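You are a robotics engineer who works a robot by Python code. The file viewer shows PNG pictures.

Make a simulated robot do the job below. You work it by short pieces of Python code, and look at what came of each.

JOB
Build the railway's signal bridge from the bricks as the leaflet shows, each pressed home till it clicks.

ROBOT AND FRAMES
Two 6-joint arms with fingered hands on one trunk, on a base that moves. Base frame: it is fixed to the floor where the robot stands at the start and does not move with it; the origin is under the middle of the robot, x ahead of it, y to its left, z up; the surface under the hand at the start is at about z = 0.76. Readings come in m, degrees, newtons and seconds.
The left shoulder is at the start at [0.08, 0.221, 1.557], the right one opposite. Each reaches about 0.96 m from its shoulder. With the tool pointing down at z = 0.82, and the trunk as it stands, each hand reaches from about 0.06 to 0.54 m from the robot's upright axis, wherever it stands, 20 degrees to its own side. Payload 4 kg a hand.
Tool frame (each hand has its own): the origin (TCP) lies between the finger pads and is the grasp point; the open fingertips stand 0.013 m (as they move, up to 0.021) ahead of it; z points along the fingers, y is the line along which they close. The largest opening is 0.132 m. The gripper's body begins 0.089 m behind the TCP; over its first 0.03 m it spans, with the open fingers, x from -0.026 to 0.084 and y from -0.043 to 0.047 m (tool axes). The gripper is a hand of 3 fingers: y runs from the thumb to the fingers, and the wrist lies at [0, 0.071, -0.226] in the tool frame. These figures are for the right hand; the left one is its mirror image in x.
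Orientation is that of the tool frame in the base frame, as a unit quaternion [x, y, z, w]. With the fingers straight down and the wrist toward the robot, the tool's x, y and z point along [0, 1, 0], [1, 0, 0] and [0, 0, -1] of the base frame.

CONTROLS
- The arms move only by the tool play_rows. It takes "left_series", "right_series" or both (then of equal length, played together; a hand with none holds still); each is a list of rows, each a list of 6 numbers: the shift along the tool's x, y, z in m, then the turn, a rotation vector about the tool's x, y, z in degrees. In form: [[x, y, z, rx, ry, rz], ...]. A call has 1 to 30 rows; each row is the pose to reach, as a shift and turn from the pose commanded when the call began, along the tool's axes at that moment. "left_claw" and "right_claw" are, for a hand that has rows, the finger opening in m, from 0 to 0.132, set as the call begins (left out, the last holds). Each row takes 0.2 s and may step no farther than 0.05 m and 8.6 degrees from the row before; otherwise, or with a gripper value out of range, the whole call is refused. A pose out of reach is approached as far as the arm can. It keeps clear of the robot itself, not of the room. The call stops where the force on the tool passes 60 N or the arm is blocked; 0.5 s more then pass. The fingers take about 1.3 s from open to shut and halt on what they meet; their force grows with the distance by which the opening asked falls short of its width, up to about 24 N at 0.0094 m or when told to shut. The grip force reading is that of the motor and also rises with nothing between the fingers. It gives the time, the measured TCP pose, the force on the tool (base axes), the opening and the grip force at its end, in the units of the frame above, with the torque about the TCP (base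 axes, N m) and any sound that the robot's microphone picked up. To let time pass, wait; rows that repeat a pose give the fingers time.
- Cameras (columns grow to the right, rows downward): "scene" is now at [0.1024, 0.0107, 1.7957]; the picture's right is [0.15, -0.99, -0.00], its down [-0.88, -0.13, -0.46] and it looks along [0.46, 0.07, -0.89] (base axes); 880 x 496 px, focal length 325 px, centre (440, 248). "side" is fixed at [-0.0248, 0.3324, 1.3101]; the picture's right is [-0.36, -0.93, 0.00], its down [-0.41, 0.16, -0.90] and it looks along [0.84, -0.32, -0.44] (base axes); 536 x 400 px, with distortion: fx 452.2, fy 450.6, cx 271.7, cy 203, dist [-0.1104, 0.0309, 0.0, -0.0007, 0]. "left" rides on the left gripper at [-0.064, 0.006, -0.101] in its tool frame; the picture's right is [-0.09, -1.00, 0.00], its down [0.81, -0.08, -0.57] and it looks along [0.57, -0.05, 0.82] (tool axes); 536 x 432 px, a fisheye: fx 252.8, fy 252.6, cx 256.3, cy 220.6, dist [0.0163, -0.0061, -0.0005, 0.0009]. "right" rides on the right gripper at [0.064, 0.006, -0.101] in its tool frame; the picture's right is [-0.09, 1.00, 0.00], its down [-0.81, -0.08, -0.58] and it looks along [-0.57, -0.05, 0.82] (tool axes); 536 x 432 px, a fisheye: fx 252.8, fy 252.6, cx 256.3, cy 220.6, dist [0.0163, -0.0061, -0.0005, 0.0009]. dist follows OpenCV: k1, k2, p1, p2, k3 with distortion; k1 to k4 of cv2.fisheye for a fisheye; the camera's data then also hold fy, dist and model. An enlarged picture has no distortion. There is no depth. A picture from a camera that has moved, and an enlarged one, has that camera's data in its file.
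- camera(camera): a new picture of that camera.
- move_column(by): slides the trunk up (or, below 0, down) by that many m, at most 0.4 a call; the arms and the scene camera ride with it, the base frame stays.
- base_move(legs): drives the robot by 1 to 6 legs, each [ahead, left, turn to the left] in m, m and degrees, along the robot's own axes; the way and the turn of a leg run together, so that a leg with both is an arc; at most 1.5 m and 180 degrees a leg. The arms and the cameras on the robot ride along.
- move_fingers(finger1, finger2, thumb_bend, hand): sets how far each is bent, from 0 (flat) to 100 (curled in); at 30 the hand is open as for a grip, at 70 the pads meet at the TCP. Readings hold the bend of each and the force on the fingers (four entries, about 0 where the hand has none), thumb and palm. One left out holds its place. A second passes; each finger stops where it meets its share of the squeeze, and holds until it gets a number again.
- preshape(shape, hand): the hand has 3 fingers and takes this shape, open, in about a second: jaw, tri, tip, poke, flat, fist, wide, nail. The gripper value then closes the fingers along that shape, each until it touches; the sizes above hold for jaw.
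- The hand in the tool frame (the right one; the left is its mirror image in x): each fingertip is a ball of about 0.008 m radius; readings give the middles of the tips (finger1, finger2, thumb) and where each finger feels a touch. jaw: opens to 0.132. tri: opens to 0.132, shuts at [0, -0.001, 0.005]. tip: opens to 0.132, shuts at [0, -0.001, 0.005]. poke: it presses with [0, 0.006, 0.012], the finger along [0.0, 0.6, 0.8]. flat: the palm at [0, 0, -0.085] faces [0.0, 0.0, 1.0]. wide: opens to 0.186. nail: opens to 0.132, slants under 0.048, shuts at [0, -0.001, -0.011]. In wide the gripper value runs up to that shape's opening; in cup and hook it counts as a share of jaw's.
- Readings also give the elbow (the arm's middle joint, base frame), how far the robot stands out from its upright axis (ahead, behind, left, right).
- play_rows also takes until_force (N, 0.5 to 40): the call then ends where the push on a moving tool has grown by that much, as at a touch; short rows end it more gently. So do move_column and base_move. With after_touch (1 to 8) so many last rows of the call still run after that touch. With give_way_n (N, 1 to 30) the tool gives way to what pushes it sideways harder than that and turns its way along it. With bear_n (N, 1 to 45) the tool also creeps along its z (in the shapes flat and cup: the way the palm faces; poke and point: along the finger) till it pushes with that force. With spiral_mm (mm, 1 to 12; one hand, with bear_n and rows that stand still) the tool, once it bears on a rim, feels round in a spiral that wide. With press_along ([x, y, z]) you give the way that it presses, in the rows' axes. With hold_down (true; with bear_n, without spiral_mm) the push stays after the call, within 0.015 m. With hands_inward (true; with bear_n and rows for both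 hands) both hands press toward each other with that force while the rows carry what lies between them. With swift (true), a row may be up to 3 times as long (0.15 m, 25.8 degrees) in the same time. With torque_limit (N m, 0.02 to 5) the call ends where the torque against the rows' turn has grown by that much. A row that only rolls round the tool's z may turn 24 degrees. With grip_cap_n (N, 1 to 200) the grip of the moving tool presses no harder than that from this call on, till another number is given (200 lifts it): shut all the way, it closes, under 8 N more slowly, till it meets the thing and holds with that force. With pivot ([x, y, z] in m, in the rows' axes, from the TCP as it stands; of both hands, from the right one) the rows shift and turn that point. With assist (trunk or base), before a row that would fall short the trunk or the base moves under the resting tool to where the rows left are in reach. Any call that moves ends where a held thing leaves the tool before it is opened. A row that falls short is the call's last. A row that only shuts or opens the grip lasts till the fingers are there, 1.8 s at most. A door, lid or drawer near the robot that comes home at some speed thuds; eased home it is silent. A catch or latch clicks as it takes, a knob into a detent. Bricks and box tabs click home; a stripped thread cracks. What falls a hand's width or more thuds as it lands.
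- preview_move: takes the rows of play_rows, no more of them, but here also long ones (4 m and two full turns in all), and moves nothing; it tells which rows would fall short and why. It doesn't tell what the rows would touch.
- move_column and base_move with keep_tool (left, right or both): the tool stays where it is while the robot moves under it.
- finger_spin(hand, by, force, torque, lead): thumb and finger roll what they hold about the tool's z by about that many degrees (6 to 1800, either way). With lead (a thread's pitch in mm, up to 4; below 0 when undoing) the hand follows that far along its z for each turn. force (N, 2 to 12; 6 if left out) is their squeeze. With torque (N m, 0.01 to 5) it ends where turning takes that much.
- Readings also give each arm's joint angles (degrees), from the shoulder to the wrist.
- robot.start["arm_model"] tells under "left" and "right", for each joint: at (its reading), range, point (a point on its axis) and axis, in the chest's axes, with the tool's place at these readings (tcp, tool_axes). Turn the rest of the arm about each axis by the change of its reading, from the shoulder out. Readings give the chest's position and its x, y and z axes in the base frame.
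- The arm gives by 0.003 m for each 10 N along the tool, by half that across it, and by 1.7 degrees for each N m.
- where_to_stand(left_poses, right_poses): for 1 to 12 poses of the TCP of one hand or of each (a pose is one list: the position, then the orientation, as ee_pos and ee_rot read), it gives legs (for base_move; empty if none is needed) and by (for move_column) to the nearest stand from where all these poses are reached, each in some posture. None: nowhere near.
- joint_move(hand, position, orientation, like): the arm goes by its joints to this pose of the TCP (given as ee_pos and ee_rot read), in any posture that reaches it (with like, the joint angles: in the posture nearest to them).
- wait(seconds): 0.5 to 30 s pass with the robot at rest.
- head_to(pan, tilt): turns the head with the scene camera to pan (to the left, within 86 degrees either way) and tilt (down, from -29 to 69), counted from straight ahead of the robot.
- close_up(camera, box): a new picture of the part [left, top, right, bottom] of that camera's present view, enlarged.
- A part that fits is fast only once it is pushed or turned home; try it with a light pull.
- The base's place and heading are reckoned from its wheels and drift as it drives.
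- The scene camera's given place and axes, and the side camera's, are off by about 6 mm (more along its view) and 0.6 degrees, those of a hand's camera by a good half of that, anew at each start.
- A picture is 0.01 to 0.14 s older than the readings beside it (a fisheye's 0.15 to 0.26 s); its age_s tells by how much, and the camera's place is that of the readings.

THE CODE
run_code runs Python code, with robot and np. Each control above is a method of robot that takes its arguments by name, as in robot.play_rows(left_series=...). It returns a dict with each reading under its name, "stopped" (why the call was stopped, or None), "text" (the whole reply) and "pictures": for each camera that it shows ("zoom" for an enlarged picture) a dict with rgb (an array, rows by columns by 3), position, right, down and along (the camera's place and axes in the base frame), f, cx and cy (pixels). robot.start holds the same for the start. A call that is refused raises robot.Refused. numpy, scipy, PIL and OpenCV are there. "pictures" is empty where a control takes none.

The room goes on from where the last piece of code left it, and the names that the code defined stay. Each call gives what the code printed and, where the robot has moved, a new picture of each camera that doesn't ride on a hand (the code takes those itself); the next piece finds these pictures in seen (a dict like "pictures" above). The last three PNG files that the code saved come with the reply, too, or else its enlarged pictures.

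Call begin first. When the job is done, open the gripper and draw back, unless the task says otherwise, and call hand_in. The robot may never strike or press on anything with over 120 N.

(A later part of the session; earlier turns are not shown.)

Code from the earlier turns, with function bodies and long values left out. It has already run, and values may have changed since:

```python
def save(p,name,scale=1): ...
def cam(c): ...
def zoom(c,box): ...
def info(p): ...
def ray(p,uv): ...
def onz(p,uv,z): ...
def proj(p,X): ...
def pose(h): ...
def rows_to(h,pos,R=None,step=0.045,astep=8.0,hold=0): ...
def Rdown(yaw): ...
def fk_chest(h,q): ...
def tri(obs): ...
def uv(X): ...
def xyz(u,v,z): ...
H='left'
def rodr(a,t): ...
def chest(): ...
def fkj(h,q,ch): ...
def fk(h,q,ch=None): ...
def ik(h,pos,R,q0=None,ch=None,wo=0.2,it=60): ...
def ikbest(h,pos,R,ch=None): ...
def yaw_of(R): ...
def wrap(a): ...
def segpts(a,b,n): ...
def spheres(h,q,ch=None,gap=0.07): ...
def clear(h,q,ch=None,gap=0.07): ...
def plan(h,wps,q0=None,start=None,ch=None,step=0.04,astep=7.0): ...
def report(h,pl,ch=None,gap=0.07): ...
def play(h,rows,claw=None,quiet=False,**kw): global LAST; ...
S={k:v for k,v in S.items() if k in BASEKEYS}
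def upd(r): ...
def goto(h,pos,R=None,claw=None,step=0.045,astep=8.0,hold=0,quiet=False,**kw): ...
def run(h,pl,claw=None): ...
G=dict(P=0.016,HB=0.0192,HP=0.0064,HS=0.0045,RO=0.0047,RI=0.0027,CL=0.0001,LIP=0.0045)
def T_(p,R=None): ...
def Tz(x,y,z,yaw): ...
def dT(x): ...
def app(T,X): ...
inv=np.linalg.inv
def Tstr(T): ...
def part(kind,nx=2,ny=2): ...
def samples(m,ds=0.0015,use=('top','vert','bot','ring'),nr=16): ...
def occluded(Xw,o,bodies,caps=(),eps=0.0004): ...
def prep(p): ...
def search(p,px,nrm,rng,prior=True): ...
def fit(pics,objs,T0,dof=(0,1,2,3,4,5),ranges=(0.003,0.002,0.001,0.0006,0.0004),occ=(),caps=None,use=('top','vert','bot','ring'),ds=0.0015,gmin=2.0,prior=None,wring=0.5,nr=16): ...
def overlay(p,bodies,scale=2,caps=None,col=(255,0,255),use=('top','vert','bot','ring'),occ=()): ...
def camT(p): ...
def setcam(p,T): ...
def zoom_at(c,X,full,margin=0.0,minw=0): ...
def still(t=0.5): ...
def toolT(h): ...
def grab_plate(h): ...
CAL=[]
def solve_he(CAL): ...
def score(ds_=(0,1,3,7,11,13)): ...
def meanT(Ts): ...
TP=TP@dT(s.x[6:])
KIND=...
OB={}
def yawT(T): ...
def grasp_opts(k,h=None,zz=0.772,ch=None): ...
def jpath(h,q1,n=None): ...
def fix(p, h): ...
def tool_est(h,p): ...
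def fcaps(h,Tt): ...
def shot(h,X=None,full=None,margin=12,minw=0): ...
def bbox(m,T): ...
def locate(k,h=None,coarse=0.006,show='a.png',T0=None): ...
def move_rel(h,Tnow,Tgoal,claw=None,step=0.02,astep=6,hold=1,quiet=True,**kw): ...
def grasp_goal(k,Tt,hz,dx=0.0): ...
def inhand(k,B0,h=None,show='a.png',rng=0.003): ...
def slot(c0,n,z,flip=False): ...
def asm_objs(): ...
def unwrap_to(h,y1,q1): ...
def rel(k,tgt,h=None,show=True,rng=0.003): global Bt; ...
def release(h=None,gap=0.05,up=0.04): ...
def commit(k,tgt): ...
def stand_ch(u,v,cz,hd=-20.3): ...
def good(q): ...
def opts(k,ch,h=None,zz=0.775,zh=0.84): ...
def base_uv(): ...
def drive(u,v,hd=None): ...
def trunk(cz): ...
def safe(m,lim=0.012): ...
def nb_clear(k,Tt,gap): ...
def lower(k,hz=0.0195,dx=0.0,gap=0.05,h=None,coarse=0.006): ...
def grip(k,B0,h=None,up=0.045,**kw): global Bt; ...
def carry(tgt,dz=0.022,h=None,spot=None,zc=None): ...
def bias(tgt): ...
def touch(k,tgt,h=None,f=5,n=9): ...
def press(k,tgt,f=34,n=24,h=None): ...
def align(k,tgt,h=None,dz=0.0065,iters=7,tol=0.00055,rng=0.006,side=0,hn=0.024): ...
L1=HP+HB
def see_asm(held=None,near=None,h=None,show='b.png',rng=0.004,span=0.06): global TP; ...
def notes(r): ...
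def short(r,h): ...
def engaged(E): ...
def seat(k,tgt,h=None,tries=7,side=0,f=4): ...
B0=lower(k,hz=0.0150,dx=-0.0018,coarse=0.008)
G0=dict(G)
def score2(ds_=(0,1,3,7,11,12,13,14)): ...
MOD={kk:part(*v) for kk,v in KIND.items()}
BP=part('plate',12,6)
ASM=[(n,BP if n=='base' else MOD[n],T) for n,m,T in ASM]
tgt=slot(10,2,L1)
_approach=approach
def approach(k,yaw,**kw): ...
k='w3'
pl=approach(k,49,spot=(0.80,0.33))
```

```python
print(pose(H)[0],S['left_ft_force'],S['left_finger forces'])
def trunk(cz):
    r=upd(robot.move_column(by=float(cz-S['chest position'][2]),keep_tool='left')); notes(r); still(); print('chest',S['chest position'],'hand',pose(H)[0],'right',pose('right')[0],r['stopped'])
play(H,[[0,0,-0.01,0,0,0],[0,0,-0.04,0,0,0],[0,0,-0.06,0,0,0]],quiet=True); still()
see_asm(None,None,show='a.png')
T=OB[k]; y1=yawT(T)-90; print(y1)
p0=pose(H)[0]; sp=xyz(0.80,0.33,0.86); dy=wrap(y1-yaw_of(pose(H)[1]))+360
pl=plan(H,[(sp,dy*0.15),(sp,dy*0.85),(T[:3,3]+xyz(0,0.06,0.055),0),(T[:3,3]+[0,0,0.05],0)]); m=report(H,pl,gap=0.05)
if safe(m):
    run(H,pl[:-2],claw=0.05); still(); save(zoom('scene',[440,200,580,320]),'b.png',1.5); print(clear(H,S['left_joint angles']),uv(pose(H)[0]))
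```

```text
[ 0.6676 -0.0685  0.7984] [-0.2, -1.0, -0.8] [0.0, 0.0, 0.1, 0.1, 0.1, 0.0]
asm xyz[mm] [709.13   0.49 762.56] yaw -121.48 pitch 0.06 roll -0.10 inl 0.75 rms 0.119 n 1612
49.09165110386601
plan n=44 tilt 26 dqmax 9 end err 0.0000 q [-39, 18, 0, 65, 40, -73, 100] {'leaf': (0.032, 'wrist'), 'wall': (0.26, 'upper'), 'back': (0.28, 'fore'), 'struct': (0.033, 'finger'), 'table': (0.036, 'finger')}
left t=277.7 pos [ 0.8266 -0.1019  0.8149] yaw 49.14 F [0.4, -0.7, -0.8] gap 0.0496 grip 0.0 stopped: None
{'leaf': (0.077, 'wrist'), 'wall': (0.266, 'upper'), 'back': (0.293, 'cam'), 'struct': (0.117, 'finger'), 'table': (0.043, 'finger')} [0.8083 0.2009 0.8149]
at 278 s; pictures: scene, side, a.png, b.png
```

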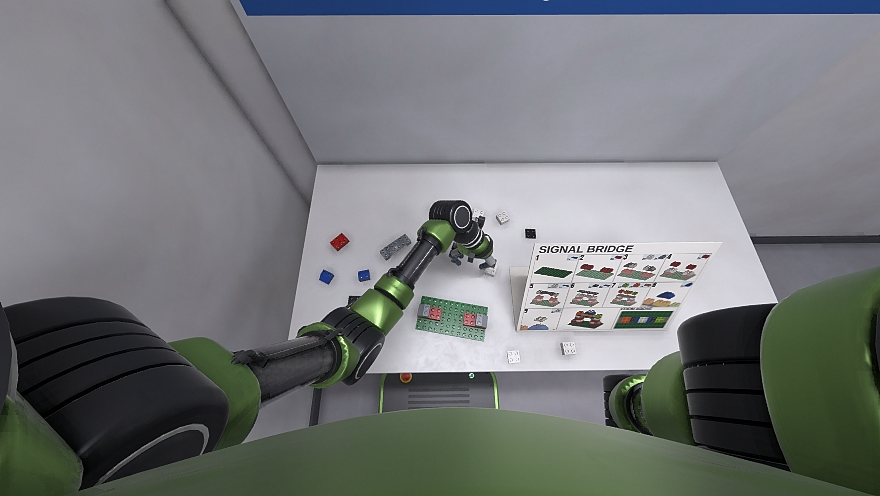

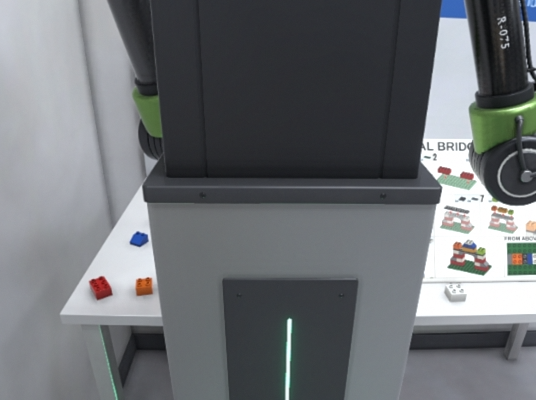

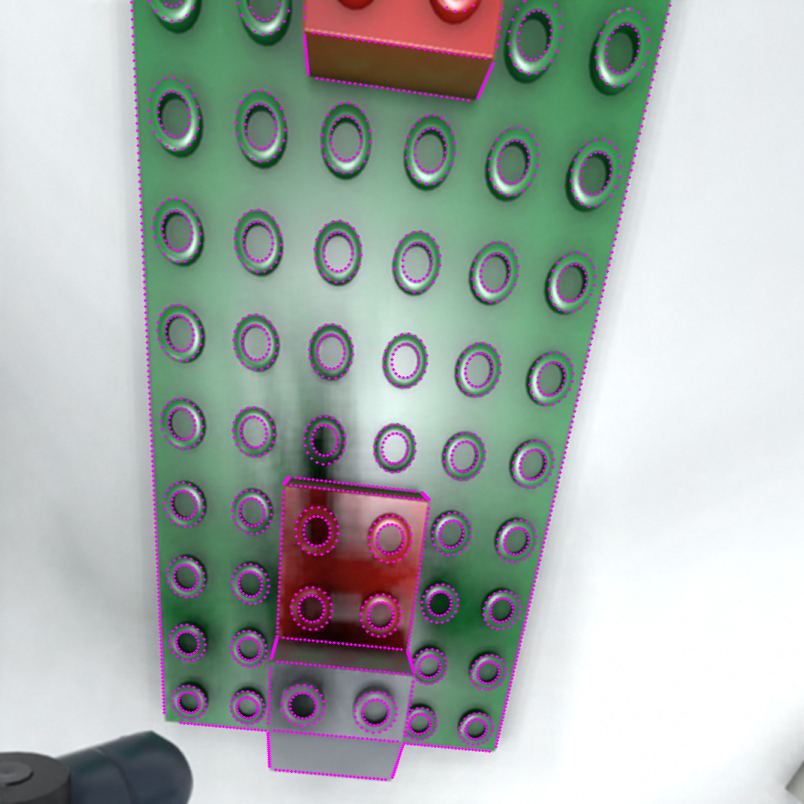

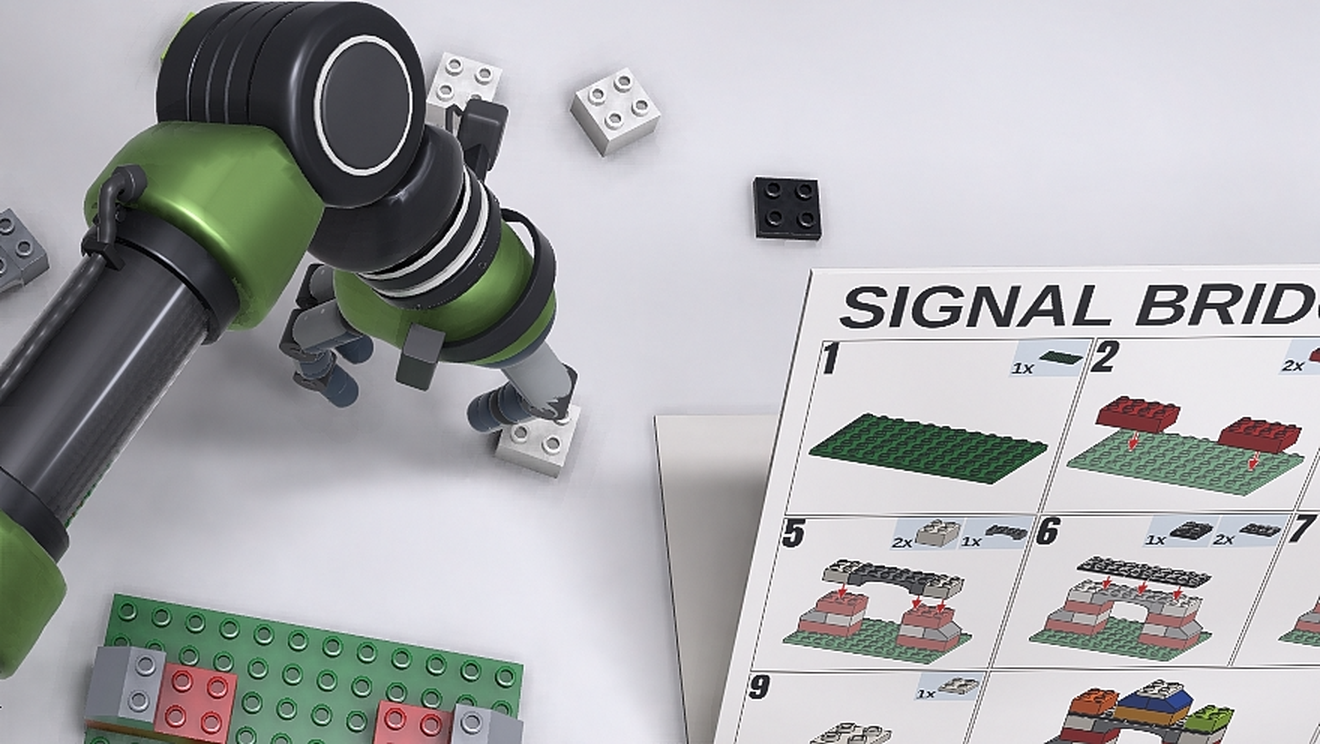

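```python
run(H,pl[-2:]); still()
B0=lower(k,hz=0.0185,dx=0.001,coarse=0.008)
save(zoom('scene',[440,200,580,320]),'c.png',1.2)
```

```text
left t=279.1 pos [ 0.804  -0.1635  0.8128] yaw 49.14 F [-0.2, 0.8, 0.0] gap 0.0498 grip 0.1 stopped: None
locate w3 xyz[mm] [ 799.28 -159.82  761.76] yaw 138.37 pitch 0.00 roll 0.00 inl 0.97 rms 0.071 | in tool xyz[mm] [ 5.99  1.72 51.23] yaw 0.75 pitch 0.10 roll 179.79
neighbour (0.1064, 'k4b')
locate w3 xyz[mm] [ 799.13 -158.08  761.35] yaw 138.49 pitch 0.00 roll 0.00 inl 0.97 rms 0.07 | in tool xyz[mm] [-2.22 -0.94 37.49] yaw -0.37 pitch -0.13 roll 179.89
locate w3 xyz[mm] [ 800.75 -158.59  760.96] yaw 138.52 pitch 0.00 roll 0.00 inl 0.89 rms 0.062 | in tool xyz[mm] [-0.32 -0.21 17.42] yaw 0.14 pitch -0.17 roll 179.97
locate w3 xyz[mm] [ 799.58 -158.62  762.26] yaw 138.53 pitch 0.00 roll 0.00 inl 0.94 rms 0.061 | in tool xyz[mm] [-0.99 -1.09 17.92] yaw 0.16 pitch 0.26 roll -179.85
at 284 s; pictures: scene, side, a.png, b.png, c.png
```

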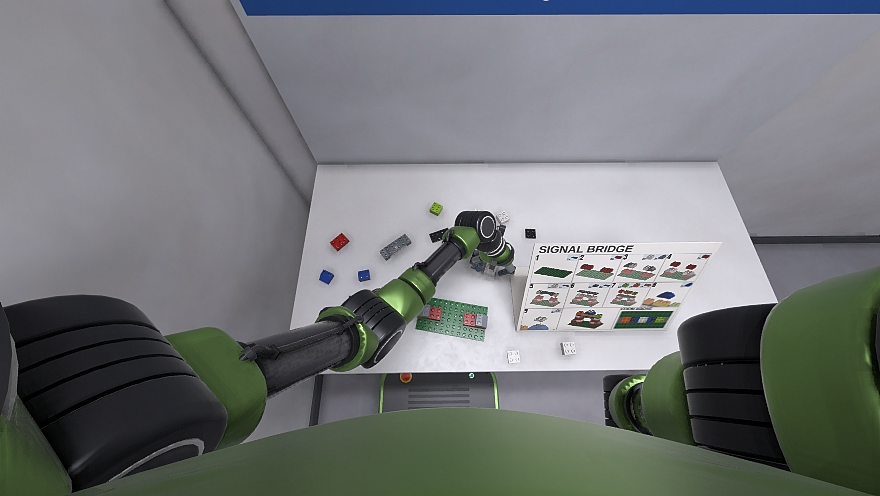

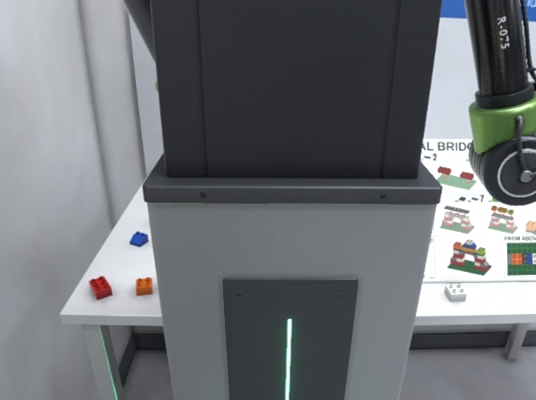

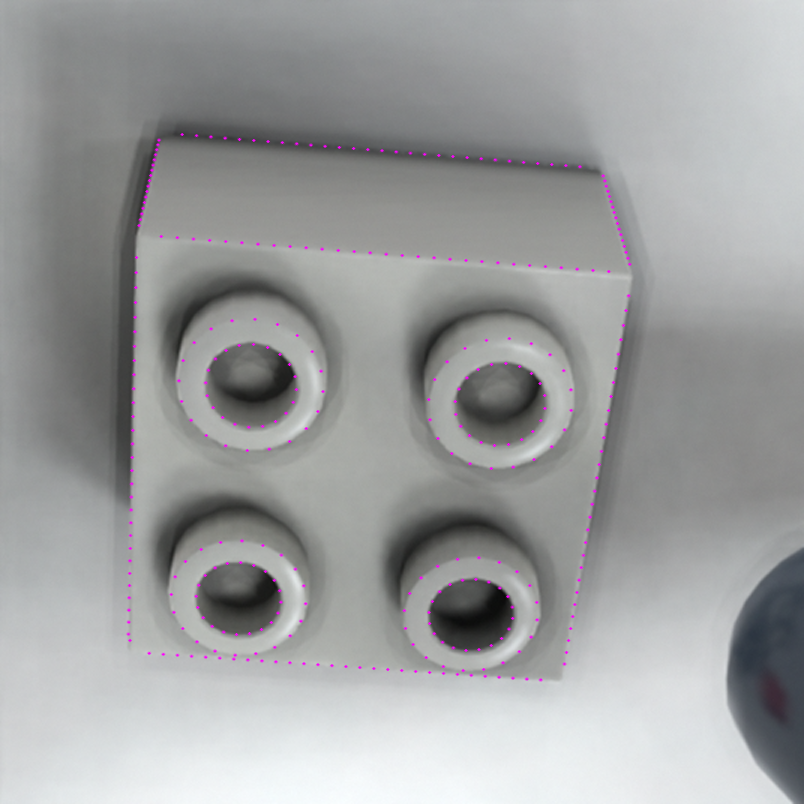

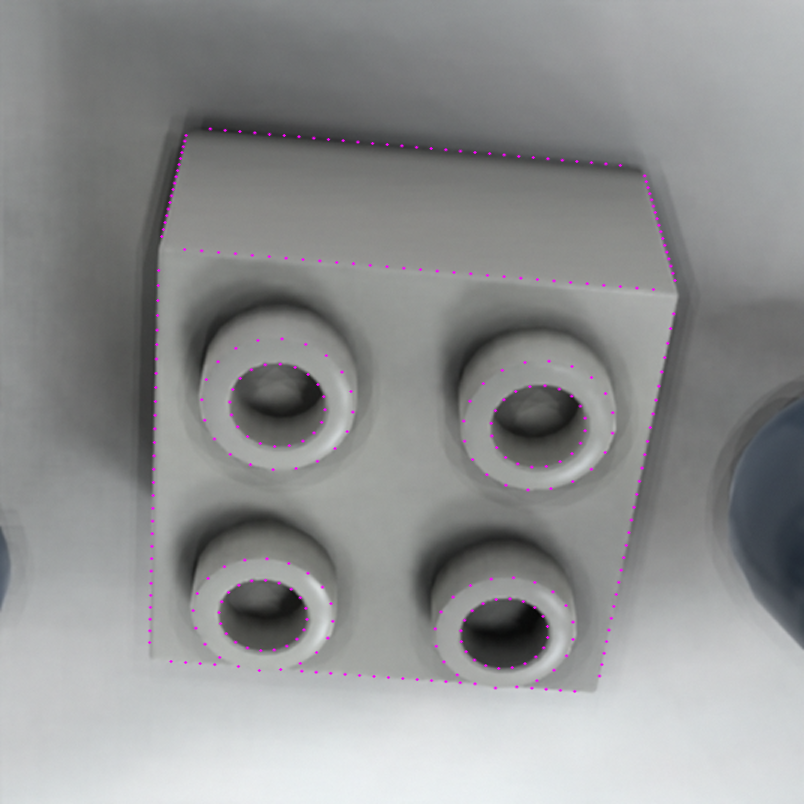

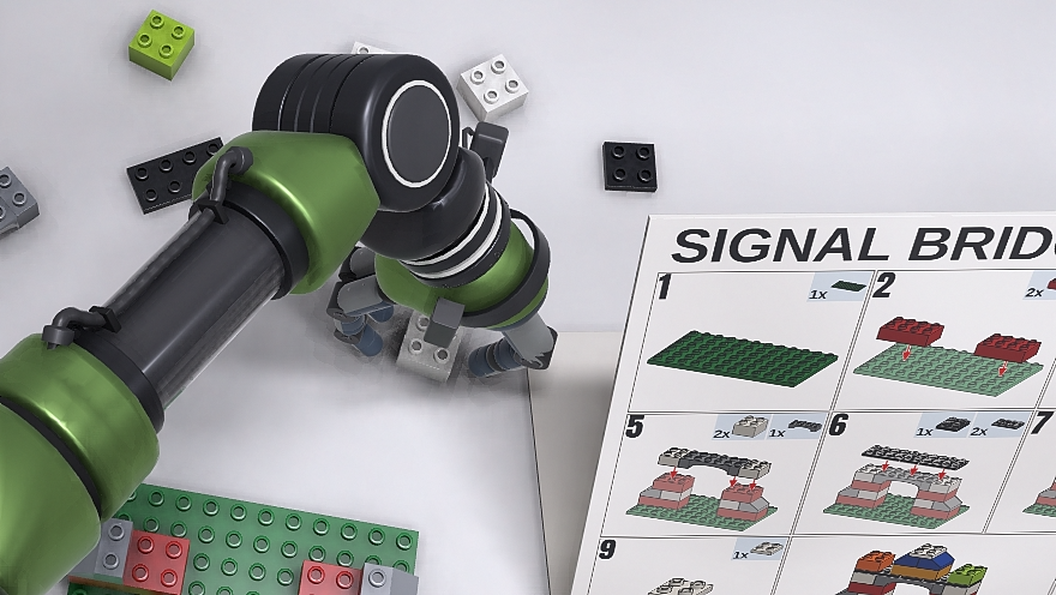

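```python
grip(k,B0,up=0.035)
goto(H,pose(H)[0]+xyz(0,0.07,0.01),quiet=True); still()
tgt=slot(2,2,L1)
pl=carry(T_([0.002,0,0])@tgt,dz=0.034,spot=(0.80,0.33)); run(H,pl); still()
E=align(k,tgt,side=+1)
ok=seat(k,tgt,side=+1); print(ok)
```

```text
left t=285.9 pos [ 0.799  -0.1575  0.7792] yaw 48.78 F [0.1, 0.1, -0.9] gap 0.0284 grip 24.3 stopped: None
left t=286.9 pos [ 0.7987 -0.1553  0.8133] yaw 48.78 F [1.0, 0.6, 0.1] gap 0.0284 grip 23.9 stopped: None
in hand xyz[mm] [-0.77  0.8  17.11] yaw 0.06 pitch 0.42 roll -178.11 inl 0.93 rms 0.065 sd [0.12 0.13 0.19 0.36 0.22 0.22]
plan n=40 tilt 26 dqmax 8 end err 0.0000 q [-53, -20, 0, 116, -28, -66, -133] {'leaf': (0.08, 'wrist'), 'wall': (0.19, 'upper'), 'back': (0.279, 'fore'), 'struct': (0.04, 'finger'), 'table': (0.078, 'finger')}
dyaw -260 safe True
left t=299.8 pos [0.733  0.0389 0.8416] yaw 148.32 F [0.3, 0.9, 0.2] gap 0.0282 grip 23.8 stopped: None
held vs slot xyz[mm] [ 1.94 -1.47 35.56] yaw -0.23 pitch 0.06 roll -0.60 | in hand [-0.81  0.61 17.32] inl 0.97 0.73
held vs slot xyz[mm] [ 1.13  0.69 10.69] yaw -0.22 pitch 0.04 roll -0.59 | in hand [-0.93  0.62 17.16] inl 0.91 0.73
held vs slot xyz[mm] [ 0.39 -0.03  5.46] yaw -0.08 pitch -0.57 roll -1.34 | in hand [-0.74  0.5  17.15] inl 0.91 0.72
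held vs slot xyz[mm] [0.78 0.35 6.11] yaw 0.01 pitch 0.34 roll -0.16 | in hand [-0.76  0.44 17.11] inl 0.89 0.68
held vs slot xyz[mm] [-0.28  0.6   6.81] yaw 0.04 pitch 0.15 roll -0.24 | in hand [-0.76  0.47 17.1 ] inl 0.92 0.73
held vs slot xyz[mm] [-0.26 -0.1   6.57] yaw -0.02 pitch 0.16 roll -0.21 | in hand [-0.78  0.46 17.07] inl 0.91 0.71
held vs slot xyz[mm] [-0.22 -0.1   6.45] yaw -0.03 pitch 0.11 roll -0.22 | in hand [-0.72  0.47 17.15] inl 0.92 0.72
left t=309.6 pos [0.7341 0.0384 0.8081] yaw 148.42 F [-0.5, -0.1, 2.0] gap 0.0287 grip 23.4 stopped: stopped in row 9 (force)
held vs slot xyz[mm] [0.19 0.03 3.12] yaw 0.05 pitch 0.68 roll -0.50 | in hand [-0.78  0.4  17.04] inl 0.92 0.71
True
at 310 s; pictures: scene, side, c.png, a.png, b.png
```

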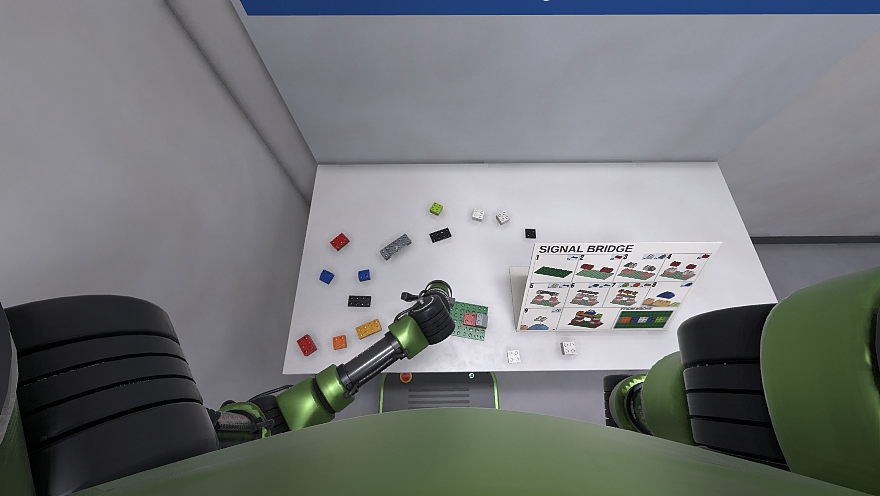

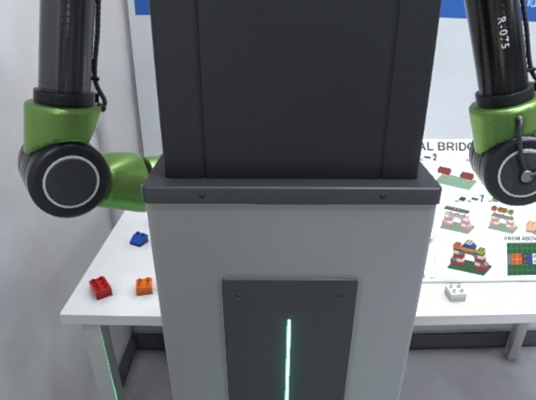

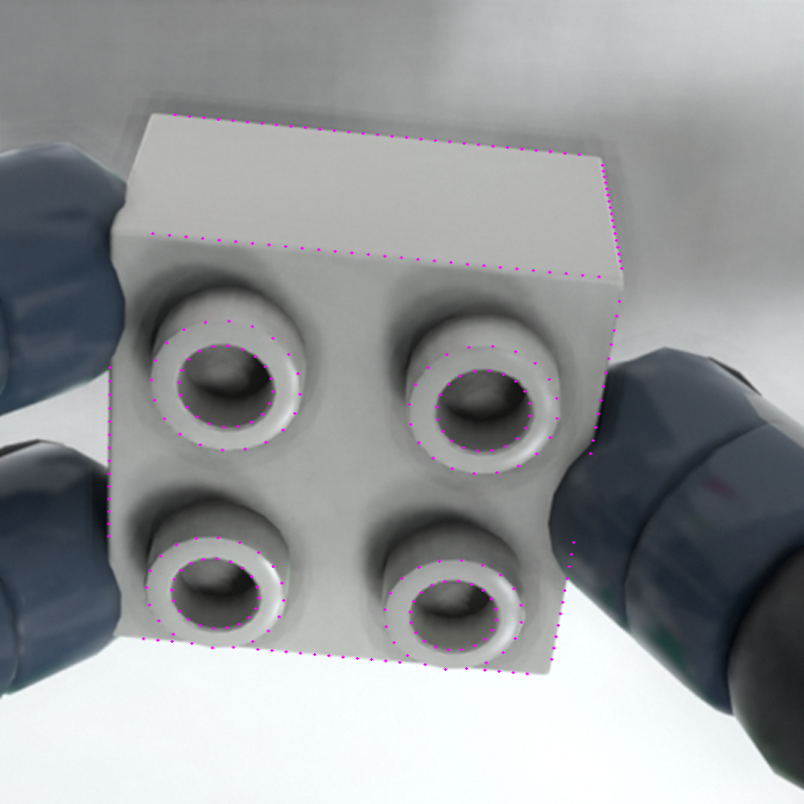

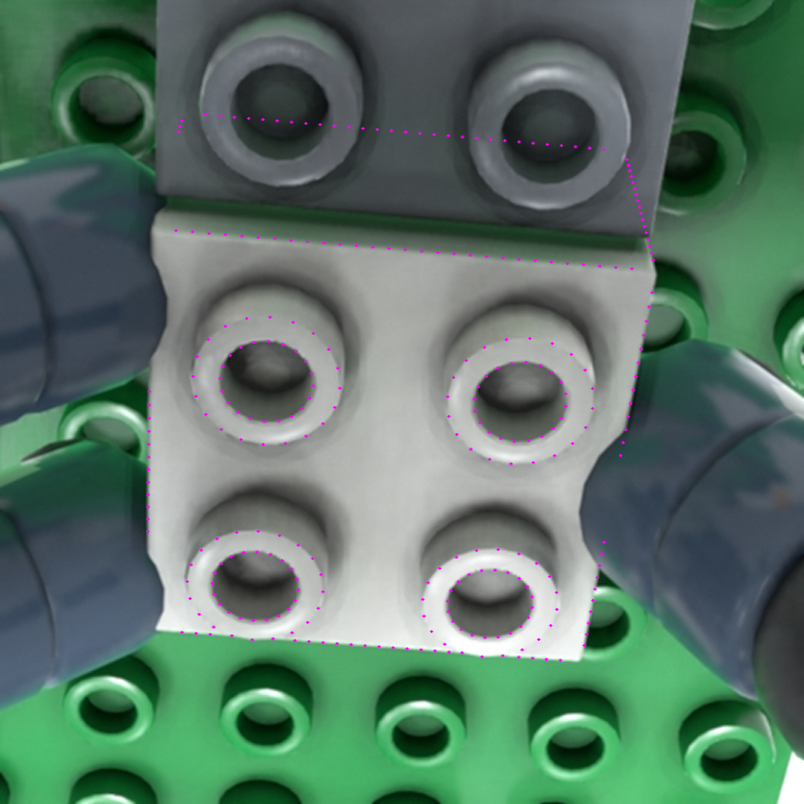

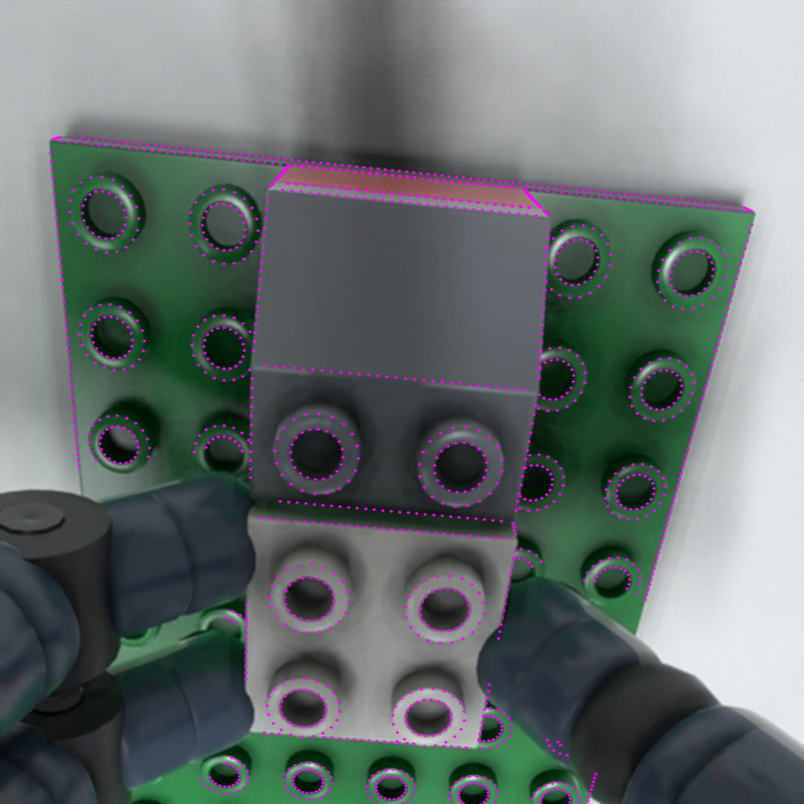

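```python
def inhand(k,B0,h=None,show='a.png',rng=0.003):
    h=h or H; m=MOD[k]; full=shot(h); z=shot(h,bbox(m,full['tool']@B0),full,14)
    T0=z['tool']@B0; occ=[(mm,TP@Tl) for mm,Tl in asm_objs()[1:]]
    best=None
    for rg in(None,rng,2*rng):
        T=T0
        if rg: T,inf=fit(z,m,T0,dof=(0,1,2,5),ranges=(rg,rg*0.7,0.001),use=('top','vert','bot'),prior=[0.003,0.003,0.002,1,1,0.1],occ=occ)
        T,inf=fit(z,m,T,ranges=(0.0012,0.001,0.0006,0.0004,0.0004,0.0003),ds=0.001,nr=24,occ=occ)
        if best is None or inf['inl']>best[1]['inl']: best=(T,inf)
        if rg and best[1]['inl']>0.85: break
    T,inf=best
    B=inv(z['tool'])@T
    print('in hand',Tstr(B),'inl',inf['inl'],'rms',inf['rms'],'sd',np.round(np.r_[inf['sd'][:3]*1000,np.degrees(inf['sd'][3:])],2))
    if show: save(overlay(z,[(m,T)],1.2,occ=occ),show)
    return B,inf
c,E=press(k,tgt,f=26,n=20)
```

```text
left t=314.7 pos [0.7359 0.0373 0.8006] yaw 148.42 F [-0.2, -0.4, 0.9] gap 0.0313 grip 24.0 stopped: stopped in row 20 (force)
   >> heard: click
CLICK [0.3, -0.3, 0.1]
held vs slot xyz[mm] [0.18 0.   0.13] yaw 0.05 pitch -0.03 roll 0.30 | in hand [-1.23  2.02 12.27] inl 0.97 0.71
at 315 s; pictures: scene, side, a.png, b.png
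```

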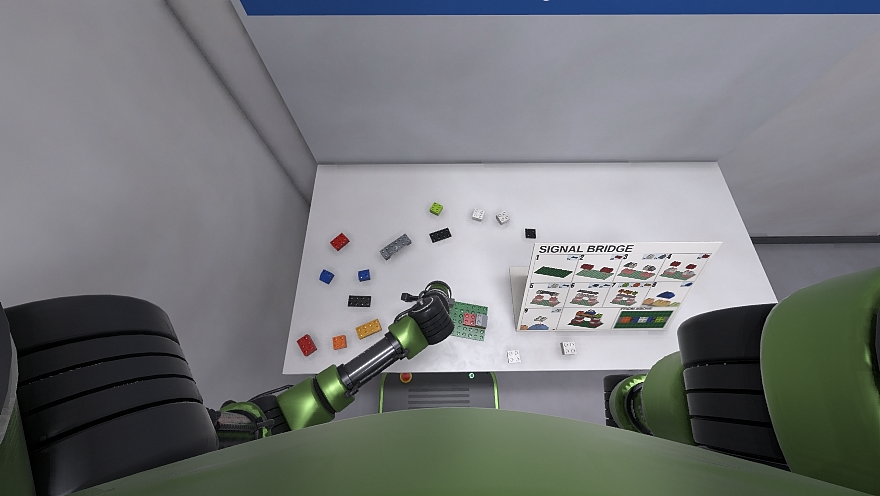

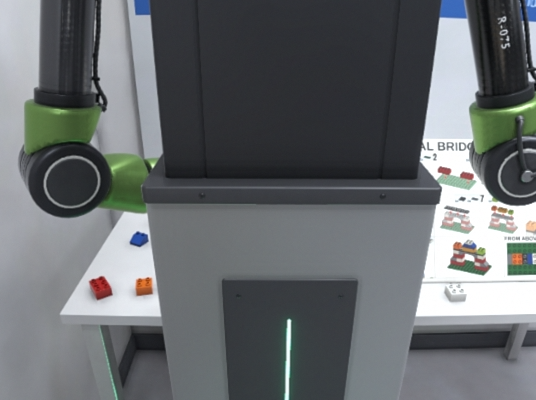

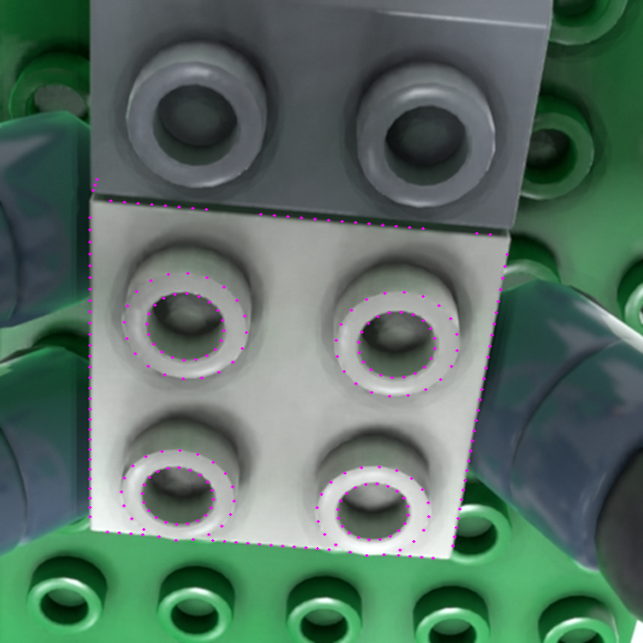

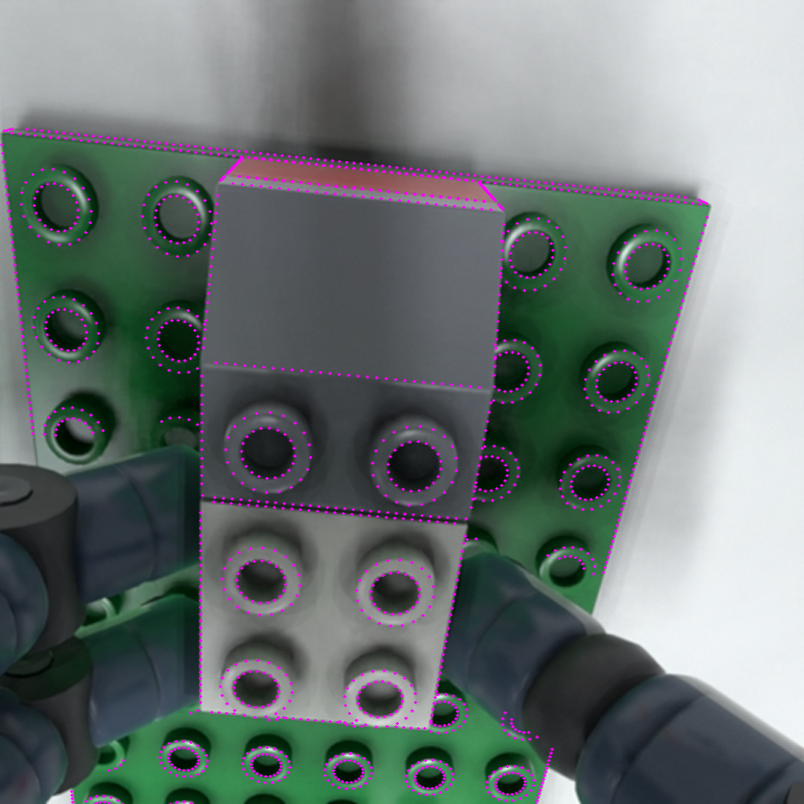

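```python
release(up=0.05); commit(k,tgt)
def list_opts(ks,stands):
    for (u,v,cz) in stands:
        ch=stand_ch(u,v,cz,S['robot x, y, heading'][2]); print('stand %.2f %.2f %.3f'%(u,v,cz))
        for kk in ks:
            o=opts(kk,ch)
            if o: print('   ',kk,['y%.0f%s j6 %.0f p%.0f e%.0f m%.3f'%(y,('' if KIND[kk][0]!='slope' else ('R' if abs(wrap(y+90-yawT(OB[kk])))<90 else 'L')),q[6],q[5],q[3],m) for y,q,m in o])
u0,v0=base_uv()
list_opts(['w1','w2','w4','lime'],[(u0,v0,1.40),(u0,v0,1.36),(u0,v0,1.32),(0.42,0.27,1.38),(0.27,0.1,1.45),(0.25,0.0,1.45)])
```

```text
stand 0.37 0.29 1.400
stand 0.37 0.29 1.360
    w2 ['y98 j6 139 p-40 e27 m0.094']
    lime ['y40 j6 66 p-86 e23 m0.077', 'y-140 j6 -86 p-81 e41 m0.116']
stand 0.37 0.29 1.320
    w1 ['y50 j6 89 p-78 e32 m0.100']
    w2 ['y98 j6 146 p-50 e43 m0.093']
    lime ['y40 j6 74 p-95 e41 m0.077', 'y-140 j6 -91 p-88 e51 m0.116']
stand 0.42 0.27 1.380
    w1 ['y50 j6 88 p-77 e41 m0.100']
    w2 ['y98 j6 146 p-46 e48 m0.095']
    lime ['y40 j6 72 p-93 e47 m0.077', 'y-140 j6 -88 p-85 e56 m0.116']
stand 0.27 0.10 1.450
    w4 ['y72 j6 136 p-52 e81 m0.017']
stand 0.25 0.00 1.450
    w4 ['y72 j6 122 p-59 e91 m0.017']
at 319 s; pictures: scene, side
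```

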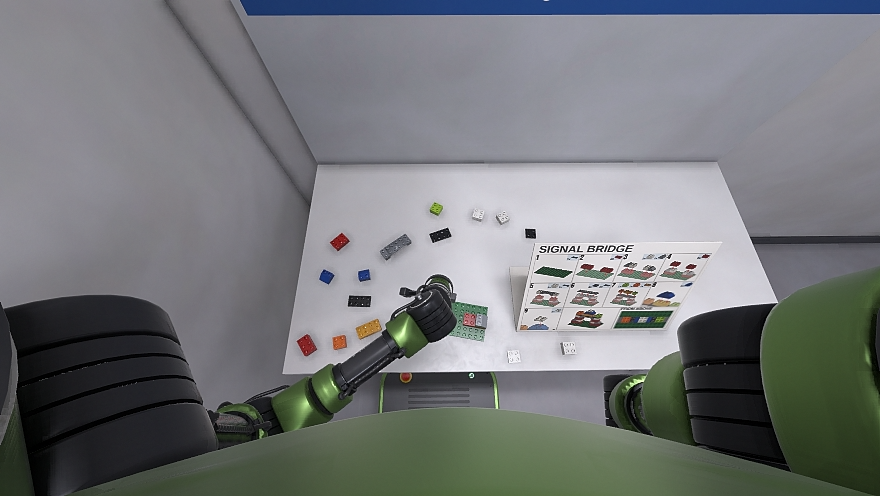

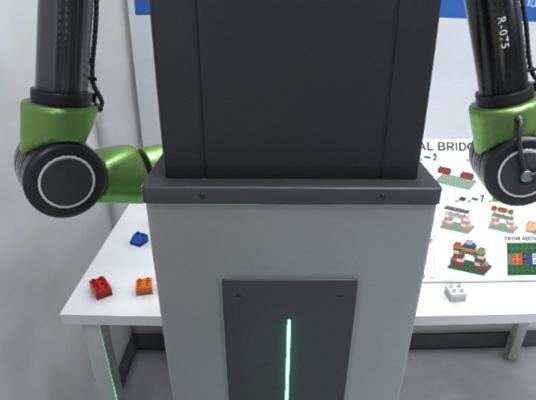

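```python
goto(H,xyz(0.76,0.33,0.87),Rdown(150),quiet=True)
trunk(1.41)
k='w1'
for zz in(0.778,0.822,0.86): print([np.round(q).astype(int).tolist() for q in ikbest(H,np.r_[OB[k][:2,3],zz],Rdown(140))])
pl=approach(k,140)
run(H,pl,claw=0.05); still()
B0=lower(k,hz=0.0185,dx=-0.001,coarse=0.008)
```

```text
chest [0.456, 0.1341, 1.4086] hand [0.8298 0.037  0.8691] right [ 0.2749 -0.5732  1.0011] None
[[-34, 37, 0, 37, -16, -36, -156]]
[[-34, 33, 0, 51, -13, -46, -160]]
[[-34, 32, 0, 59, -11, -53, -162]]
plan n=10 tilt 0 dqmax 11 end err 0.0000 q [-34, 33, 0, 51, -13, -46, -160] {'leaf': (0.115, 'fore'), 'wall': (0.239, 'upper'), 'back': (0.137, 'wrist'), 'struct': (0.055, 'finger'), 'table': (0.047, 'finger')}
dyaw -10 safe True
left t=324.5 pos [ 0.9923 -0.199   0.8217] yaw 140.31 F [-0.2, 0.4, -0.9] gap 0.05 grip 0.1 stopped: None
locate w1 xyz[mm] [ 981.71 -199.79  760.88] yaw -130.76 pitch 0.00 roll 0.00 inl 0.97 rms 0.08 | in tool xyz[mm] [ 7.35  7.68 58.87] yaw 1.08 pitch 0.03 roll 179.95
neighbour (0.043, 'w2')
locate w1 xyz[mm] [ 983.13 -199.88  762.48] yaw -130.76 pitch 0.00 roll 0.00 inl 0.99 rms 0.076 | in tool xyz[mm] [ 2.45 -0.78 38.64] yaw -0.06 pitch 0.06 roll 179.97
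locate w1 xyz[mm] [ 982.07 -199.85  761.53] yaw -130.71 pitch 0.00 roll 0.00 inl 0.97 rms 0.074 | in tool xyz[mm] [ 0.   -0.3  19.24] yaw -0.03 pitch 0.02 roll 179.96
at 329 s; pictures: scene, side, a.png, b.png
```

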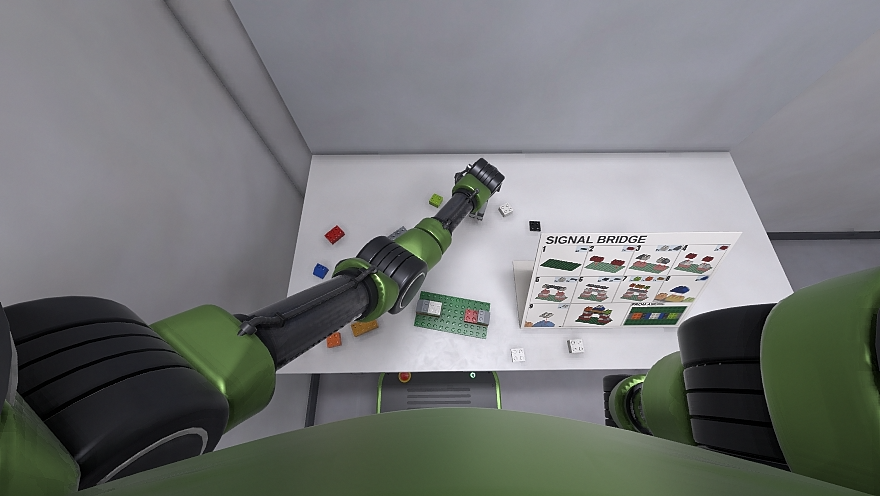

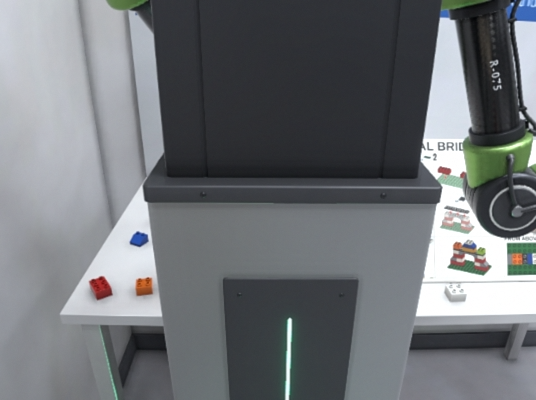

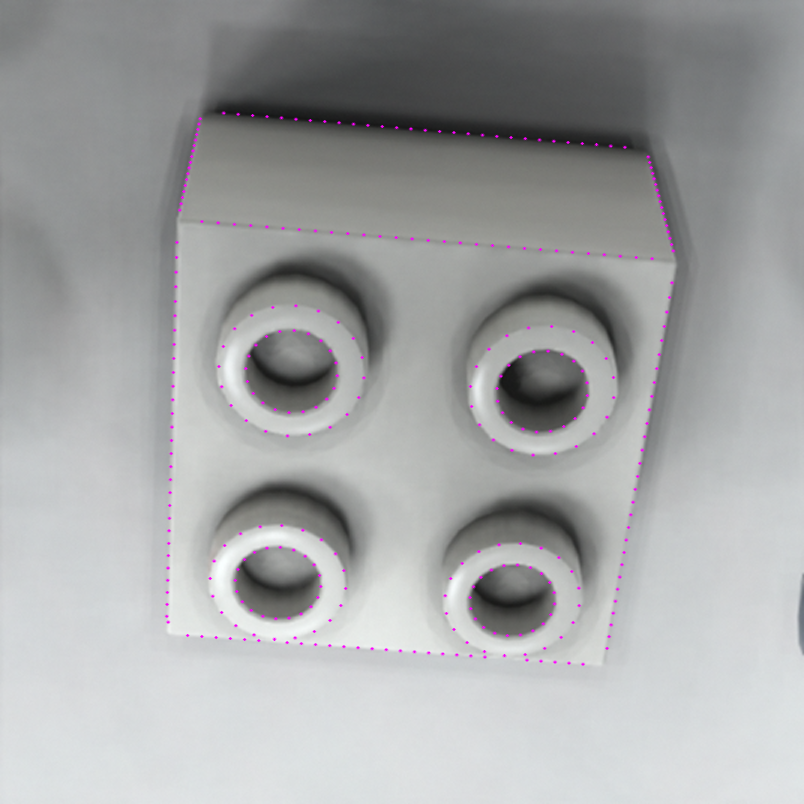

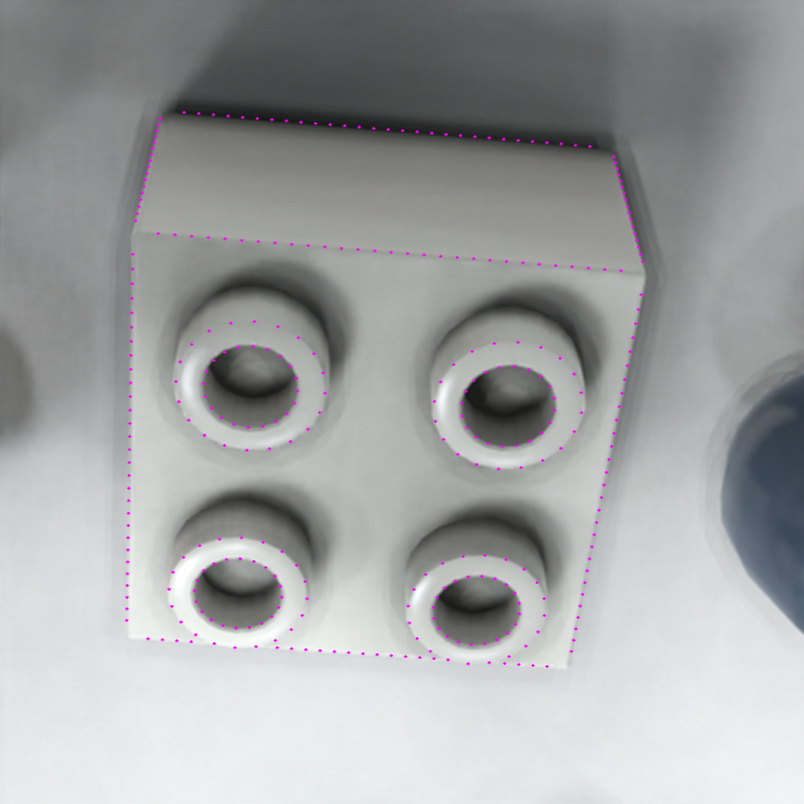

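```python
grip(k,B0)
tgt=slot(8,2,L1)
pl=carry(T_([-0.002,0,0])@tgt,dz=0.034,spot=(0.78,0.27)); run(H,pl); still()
E=align(k,tgt,side=-1)
if seat(k,tgt,side=-1): c,E=press(k,tgt,f=25,n=22)
```

```text
left t=330.7 pos [ 0.9823 -0.1999  0.7807] yaw 139.13 F [0.5, -0.6, 0.0] gap 0.0288 grip 24.2 stopped: None
left t=331.8 pos [ 0.9808 -0.2011  0.8267] yaw 139.13 F [0.8, -0.7, 0.4] gap 0.0288 grip 24.1 stopped: None
in hand xyz[mm] [ 0.2   0.61 17.99] yaw 0.11 pitch 0.43 roll -177.59 inl 0.98 rms 0.057 sd [0.13 0.12 0.19 0.35 0.21 0.22]
plan n=13 tilt 0 dqmax 11 end err 0.0000 q [-66, -10, 0, 116, -32, -82, -127] {'leaf': (0.106, 'wrist'), 'wall': (0.243, 'upper'), 'back': (0.147, 'wrist'), 'struct': (0.04, 'finger'), 'table': (0.09, 'finger')}
dyaw 9 safe True
left t=335.7 pos [ 0.6863 -0.0367  0.8356] yaw 148.58 F [0.0, 0.0, -1.2] gap 0.0284 grip 23.9 stopped: None
held vs slot xyz[mm] [-4.41 -0.9  30.38] yaw -0.15 pitch 0.24 roll -0.40 | in hand [ 0.2   0.28 18.11] inl 0.96 0.79
held vs slot xyz[mm] [-1.99  0.19 26.93] yaw -0.12 pitch 0.19 roll -0.42 | in hand [ 0.18  0.26 18.07] inl 0.96 0.79
held vs slot xyz[mm] [-3.35  0.25 10.19] yaw -0.07 pitch 0.09 roll -0.39 | in hand [ 0.16  0.28 18.  ] inl 0.96 0.78
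held vs slot xyz[mm] [ 0.74 -0.97  7.3 ] yaw 0.09 pitch -0.41 roll -1.32 | in hand [ 0.31  0.09 17.94] inl 0.97 0.78
held vs slot xyz[mm] [-0.36  0.89  5.06] yaw 0.10 pitch -0.10 roll -0.00 | in hand [ 0.39  0.12 18.1 ] inl 0.97 0.81
held vs slot xyz[mm] [ 0.26 -0.13  6.97] yaw 0.08 pitch -0.16 roll -0.10 | in hand [ 0.39  0.13 18.09] inl 0.97 0.81
held vs slot xyz[mm] [ 0.25 -0.13  6.97] yaw 0.08 pitch -0.16 roll -0.10 | in hand [ 0.4   0.13 18.1 ] inl 0.97 0.81
left t=346.2 pos [ 0.6834 -0.04    0.8092] yaw 148.32 F [0.1, 0.7, 1.9] gap 0.0294 grip 24.0 stopped: stopped in row 9 (force)
held vs slot xyz[mm] [-1.08 -0.32  4.15] yaw -0.03 pitch -0.89 roll -1.24 | in hand [ 0.64 -0.15 17.96] inl 0.98 0.8
left t=349.4 pos [ 0.683  -0.0406  0.8093] yaw 148.32 F [-1.3, -0.7, 1.2] gap 0.0286 grip 24.2 stopped: stopped in row 7 (force)
held vs slot xyz[mm] [0.39 0.   3.02] yaw 0.04 pitch 0.26 roll -1.47 | in hand [ 0.34 -0.11 17.97] inl 0.97 0.8
left t=353.8 pos [ 0.6836 -0.0427  0.8039] yaw 148.32 F [0.9, 0.5, 4.1] gap 0.0298 grip 24.0 stopped: stopped in row 17 (force)
   >> heard: click
CLICK [0.6, -0.9, 3.0]
held vs slot xyz[mm] [ 0.31 -0.02 -0.1 ] yaw -0.02 pitch -0.20 roll 0.19 | in hand [ 0.21  0.82 16.46] inl 0.96 0.79
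at 354 s; pictures: scene, side, c.png, a.png, b.png
```

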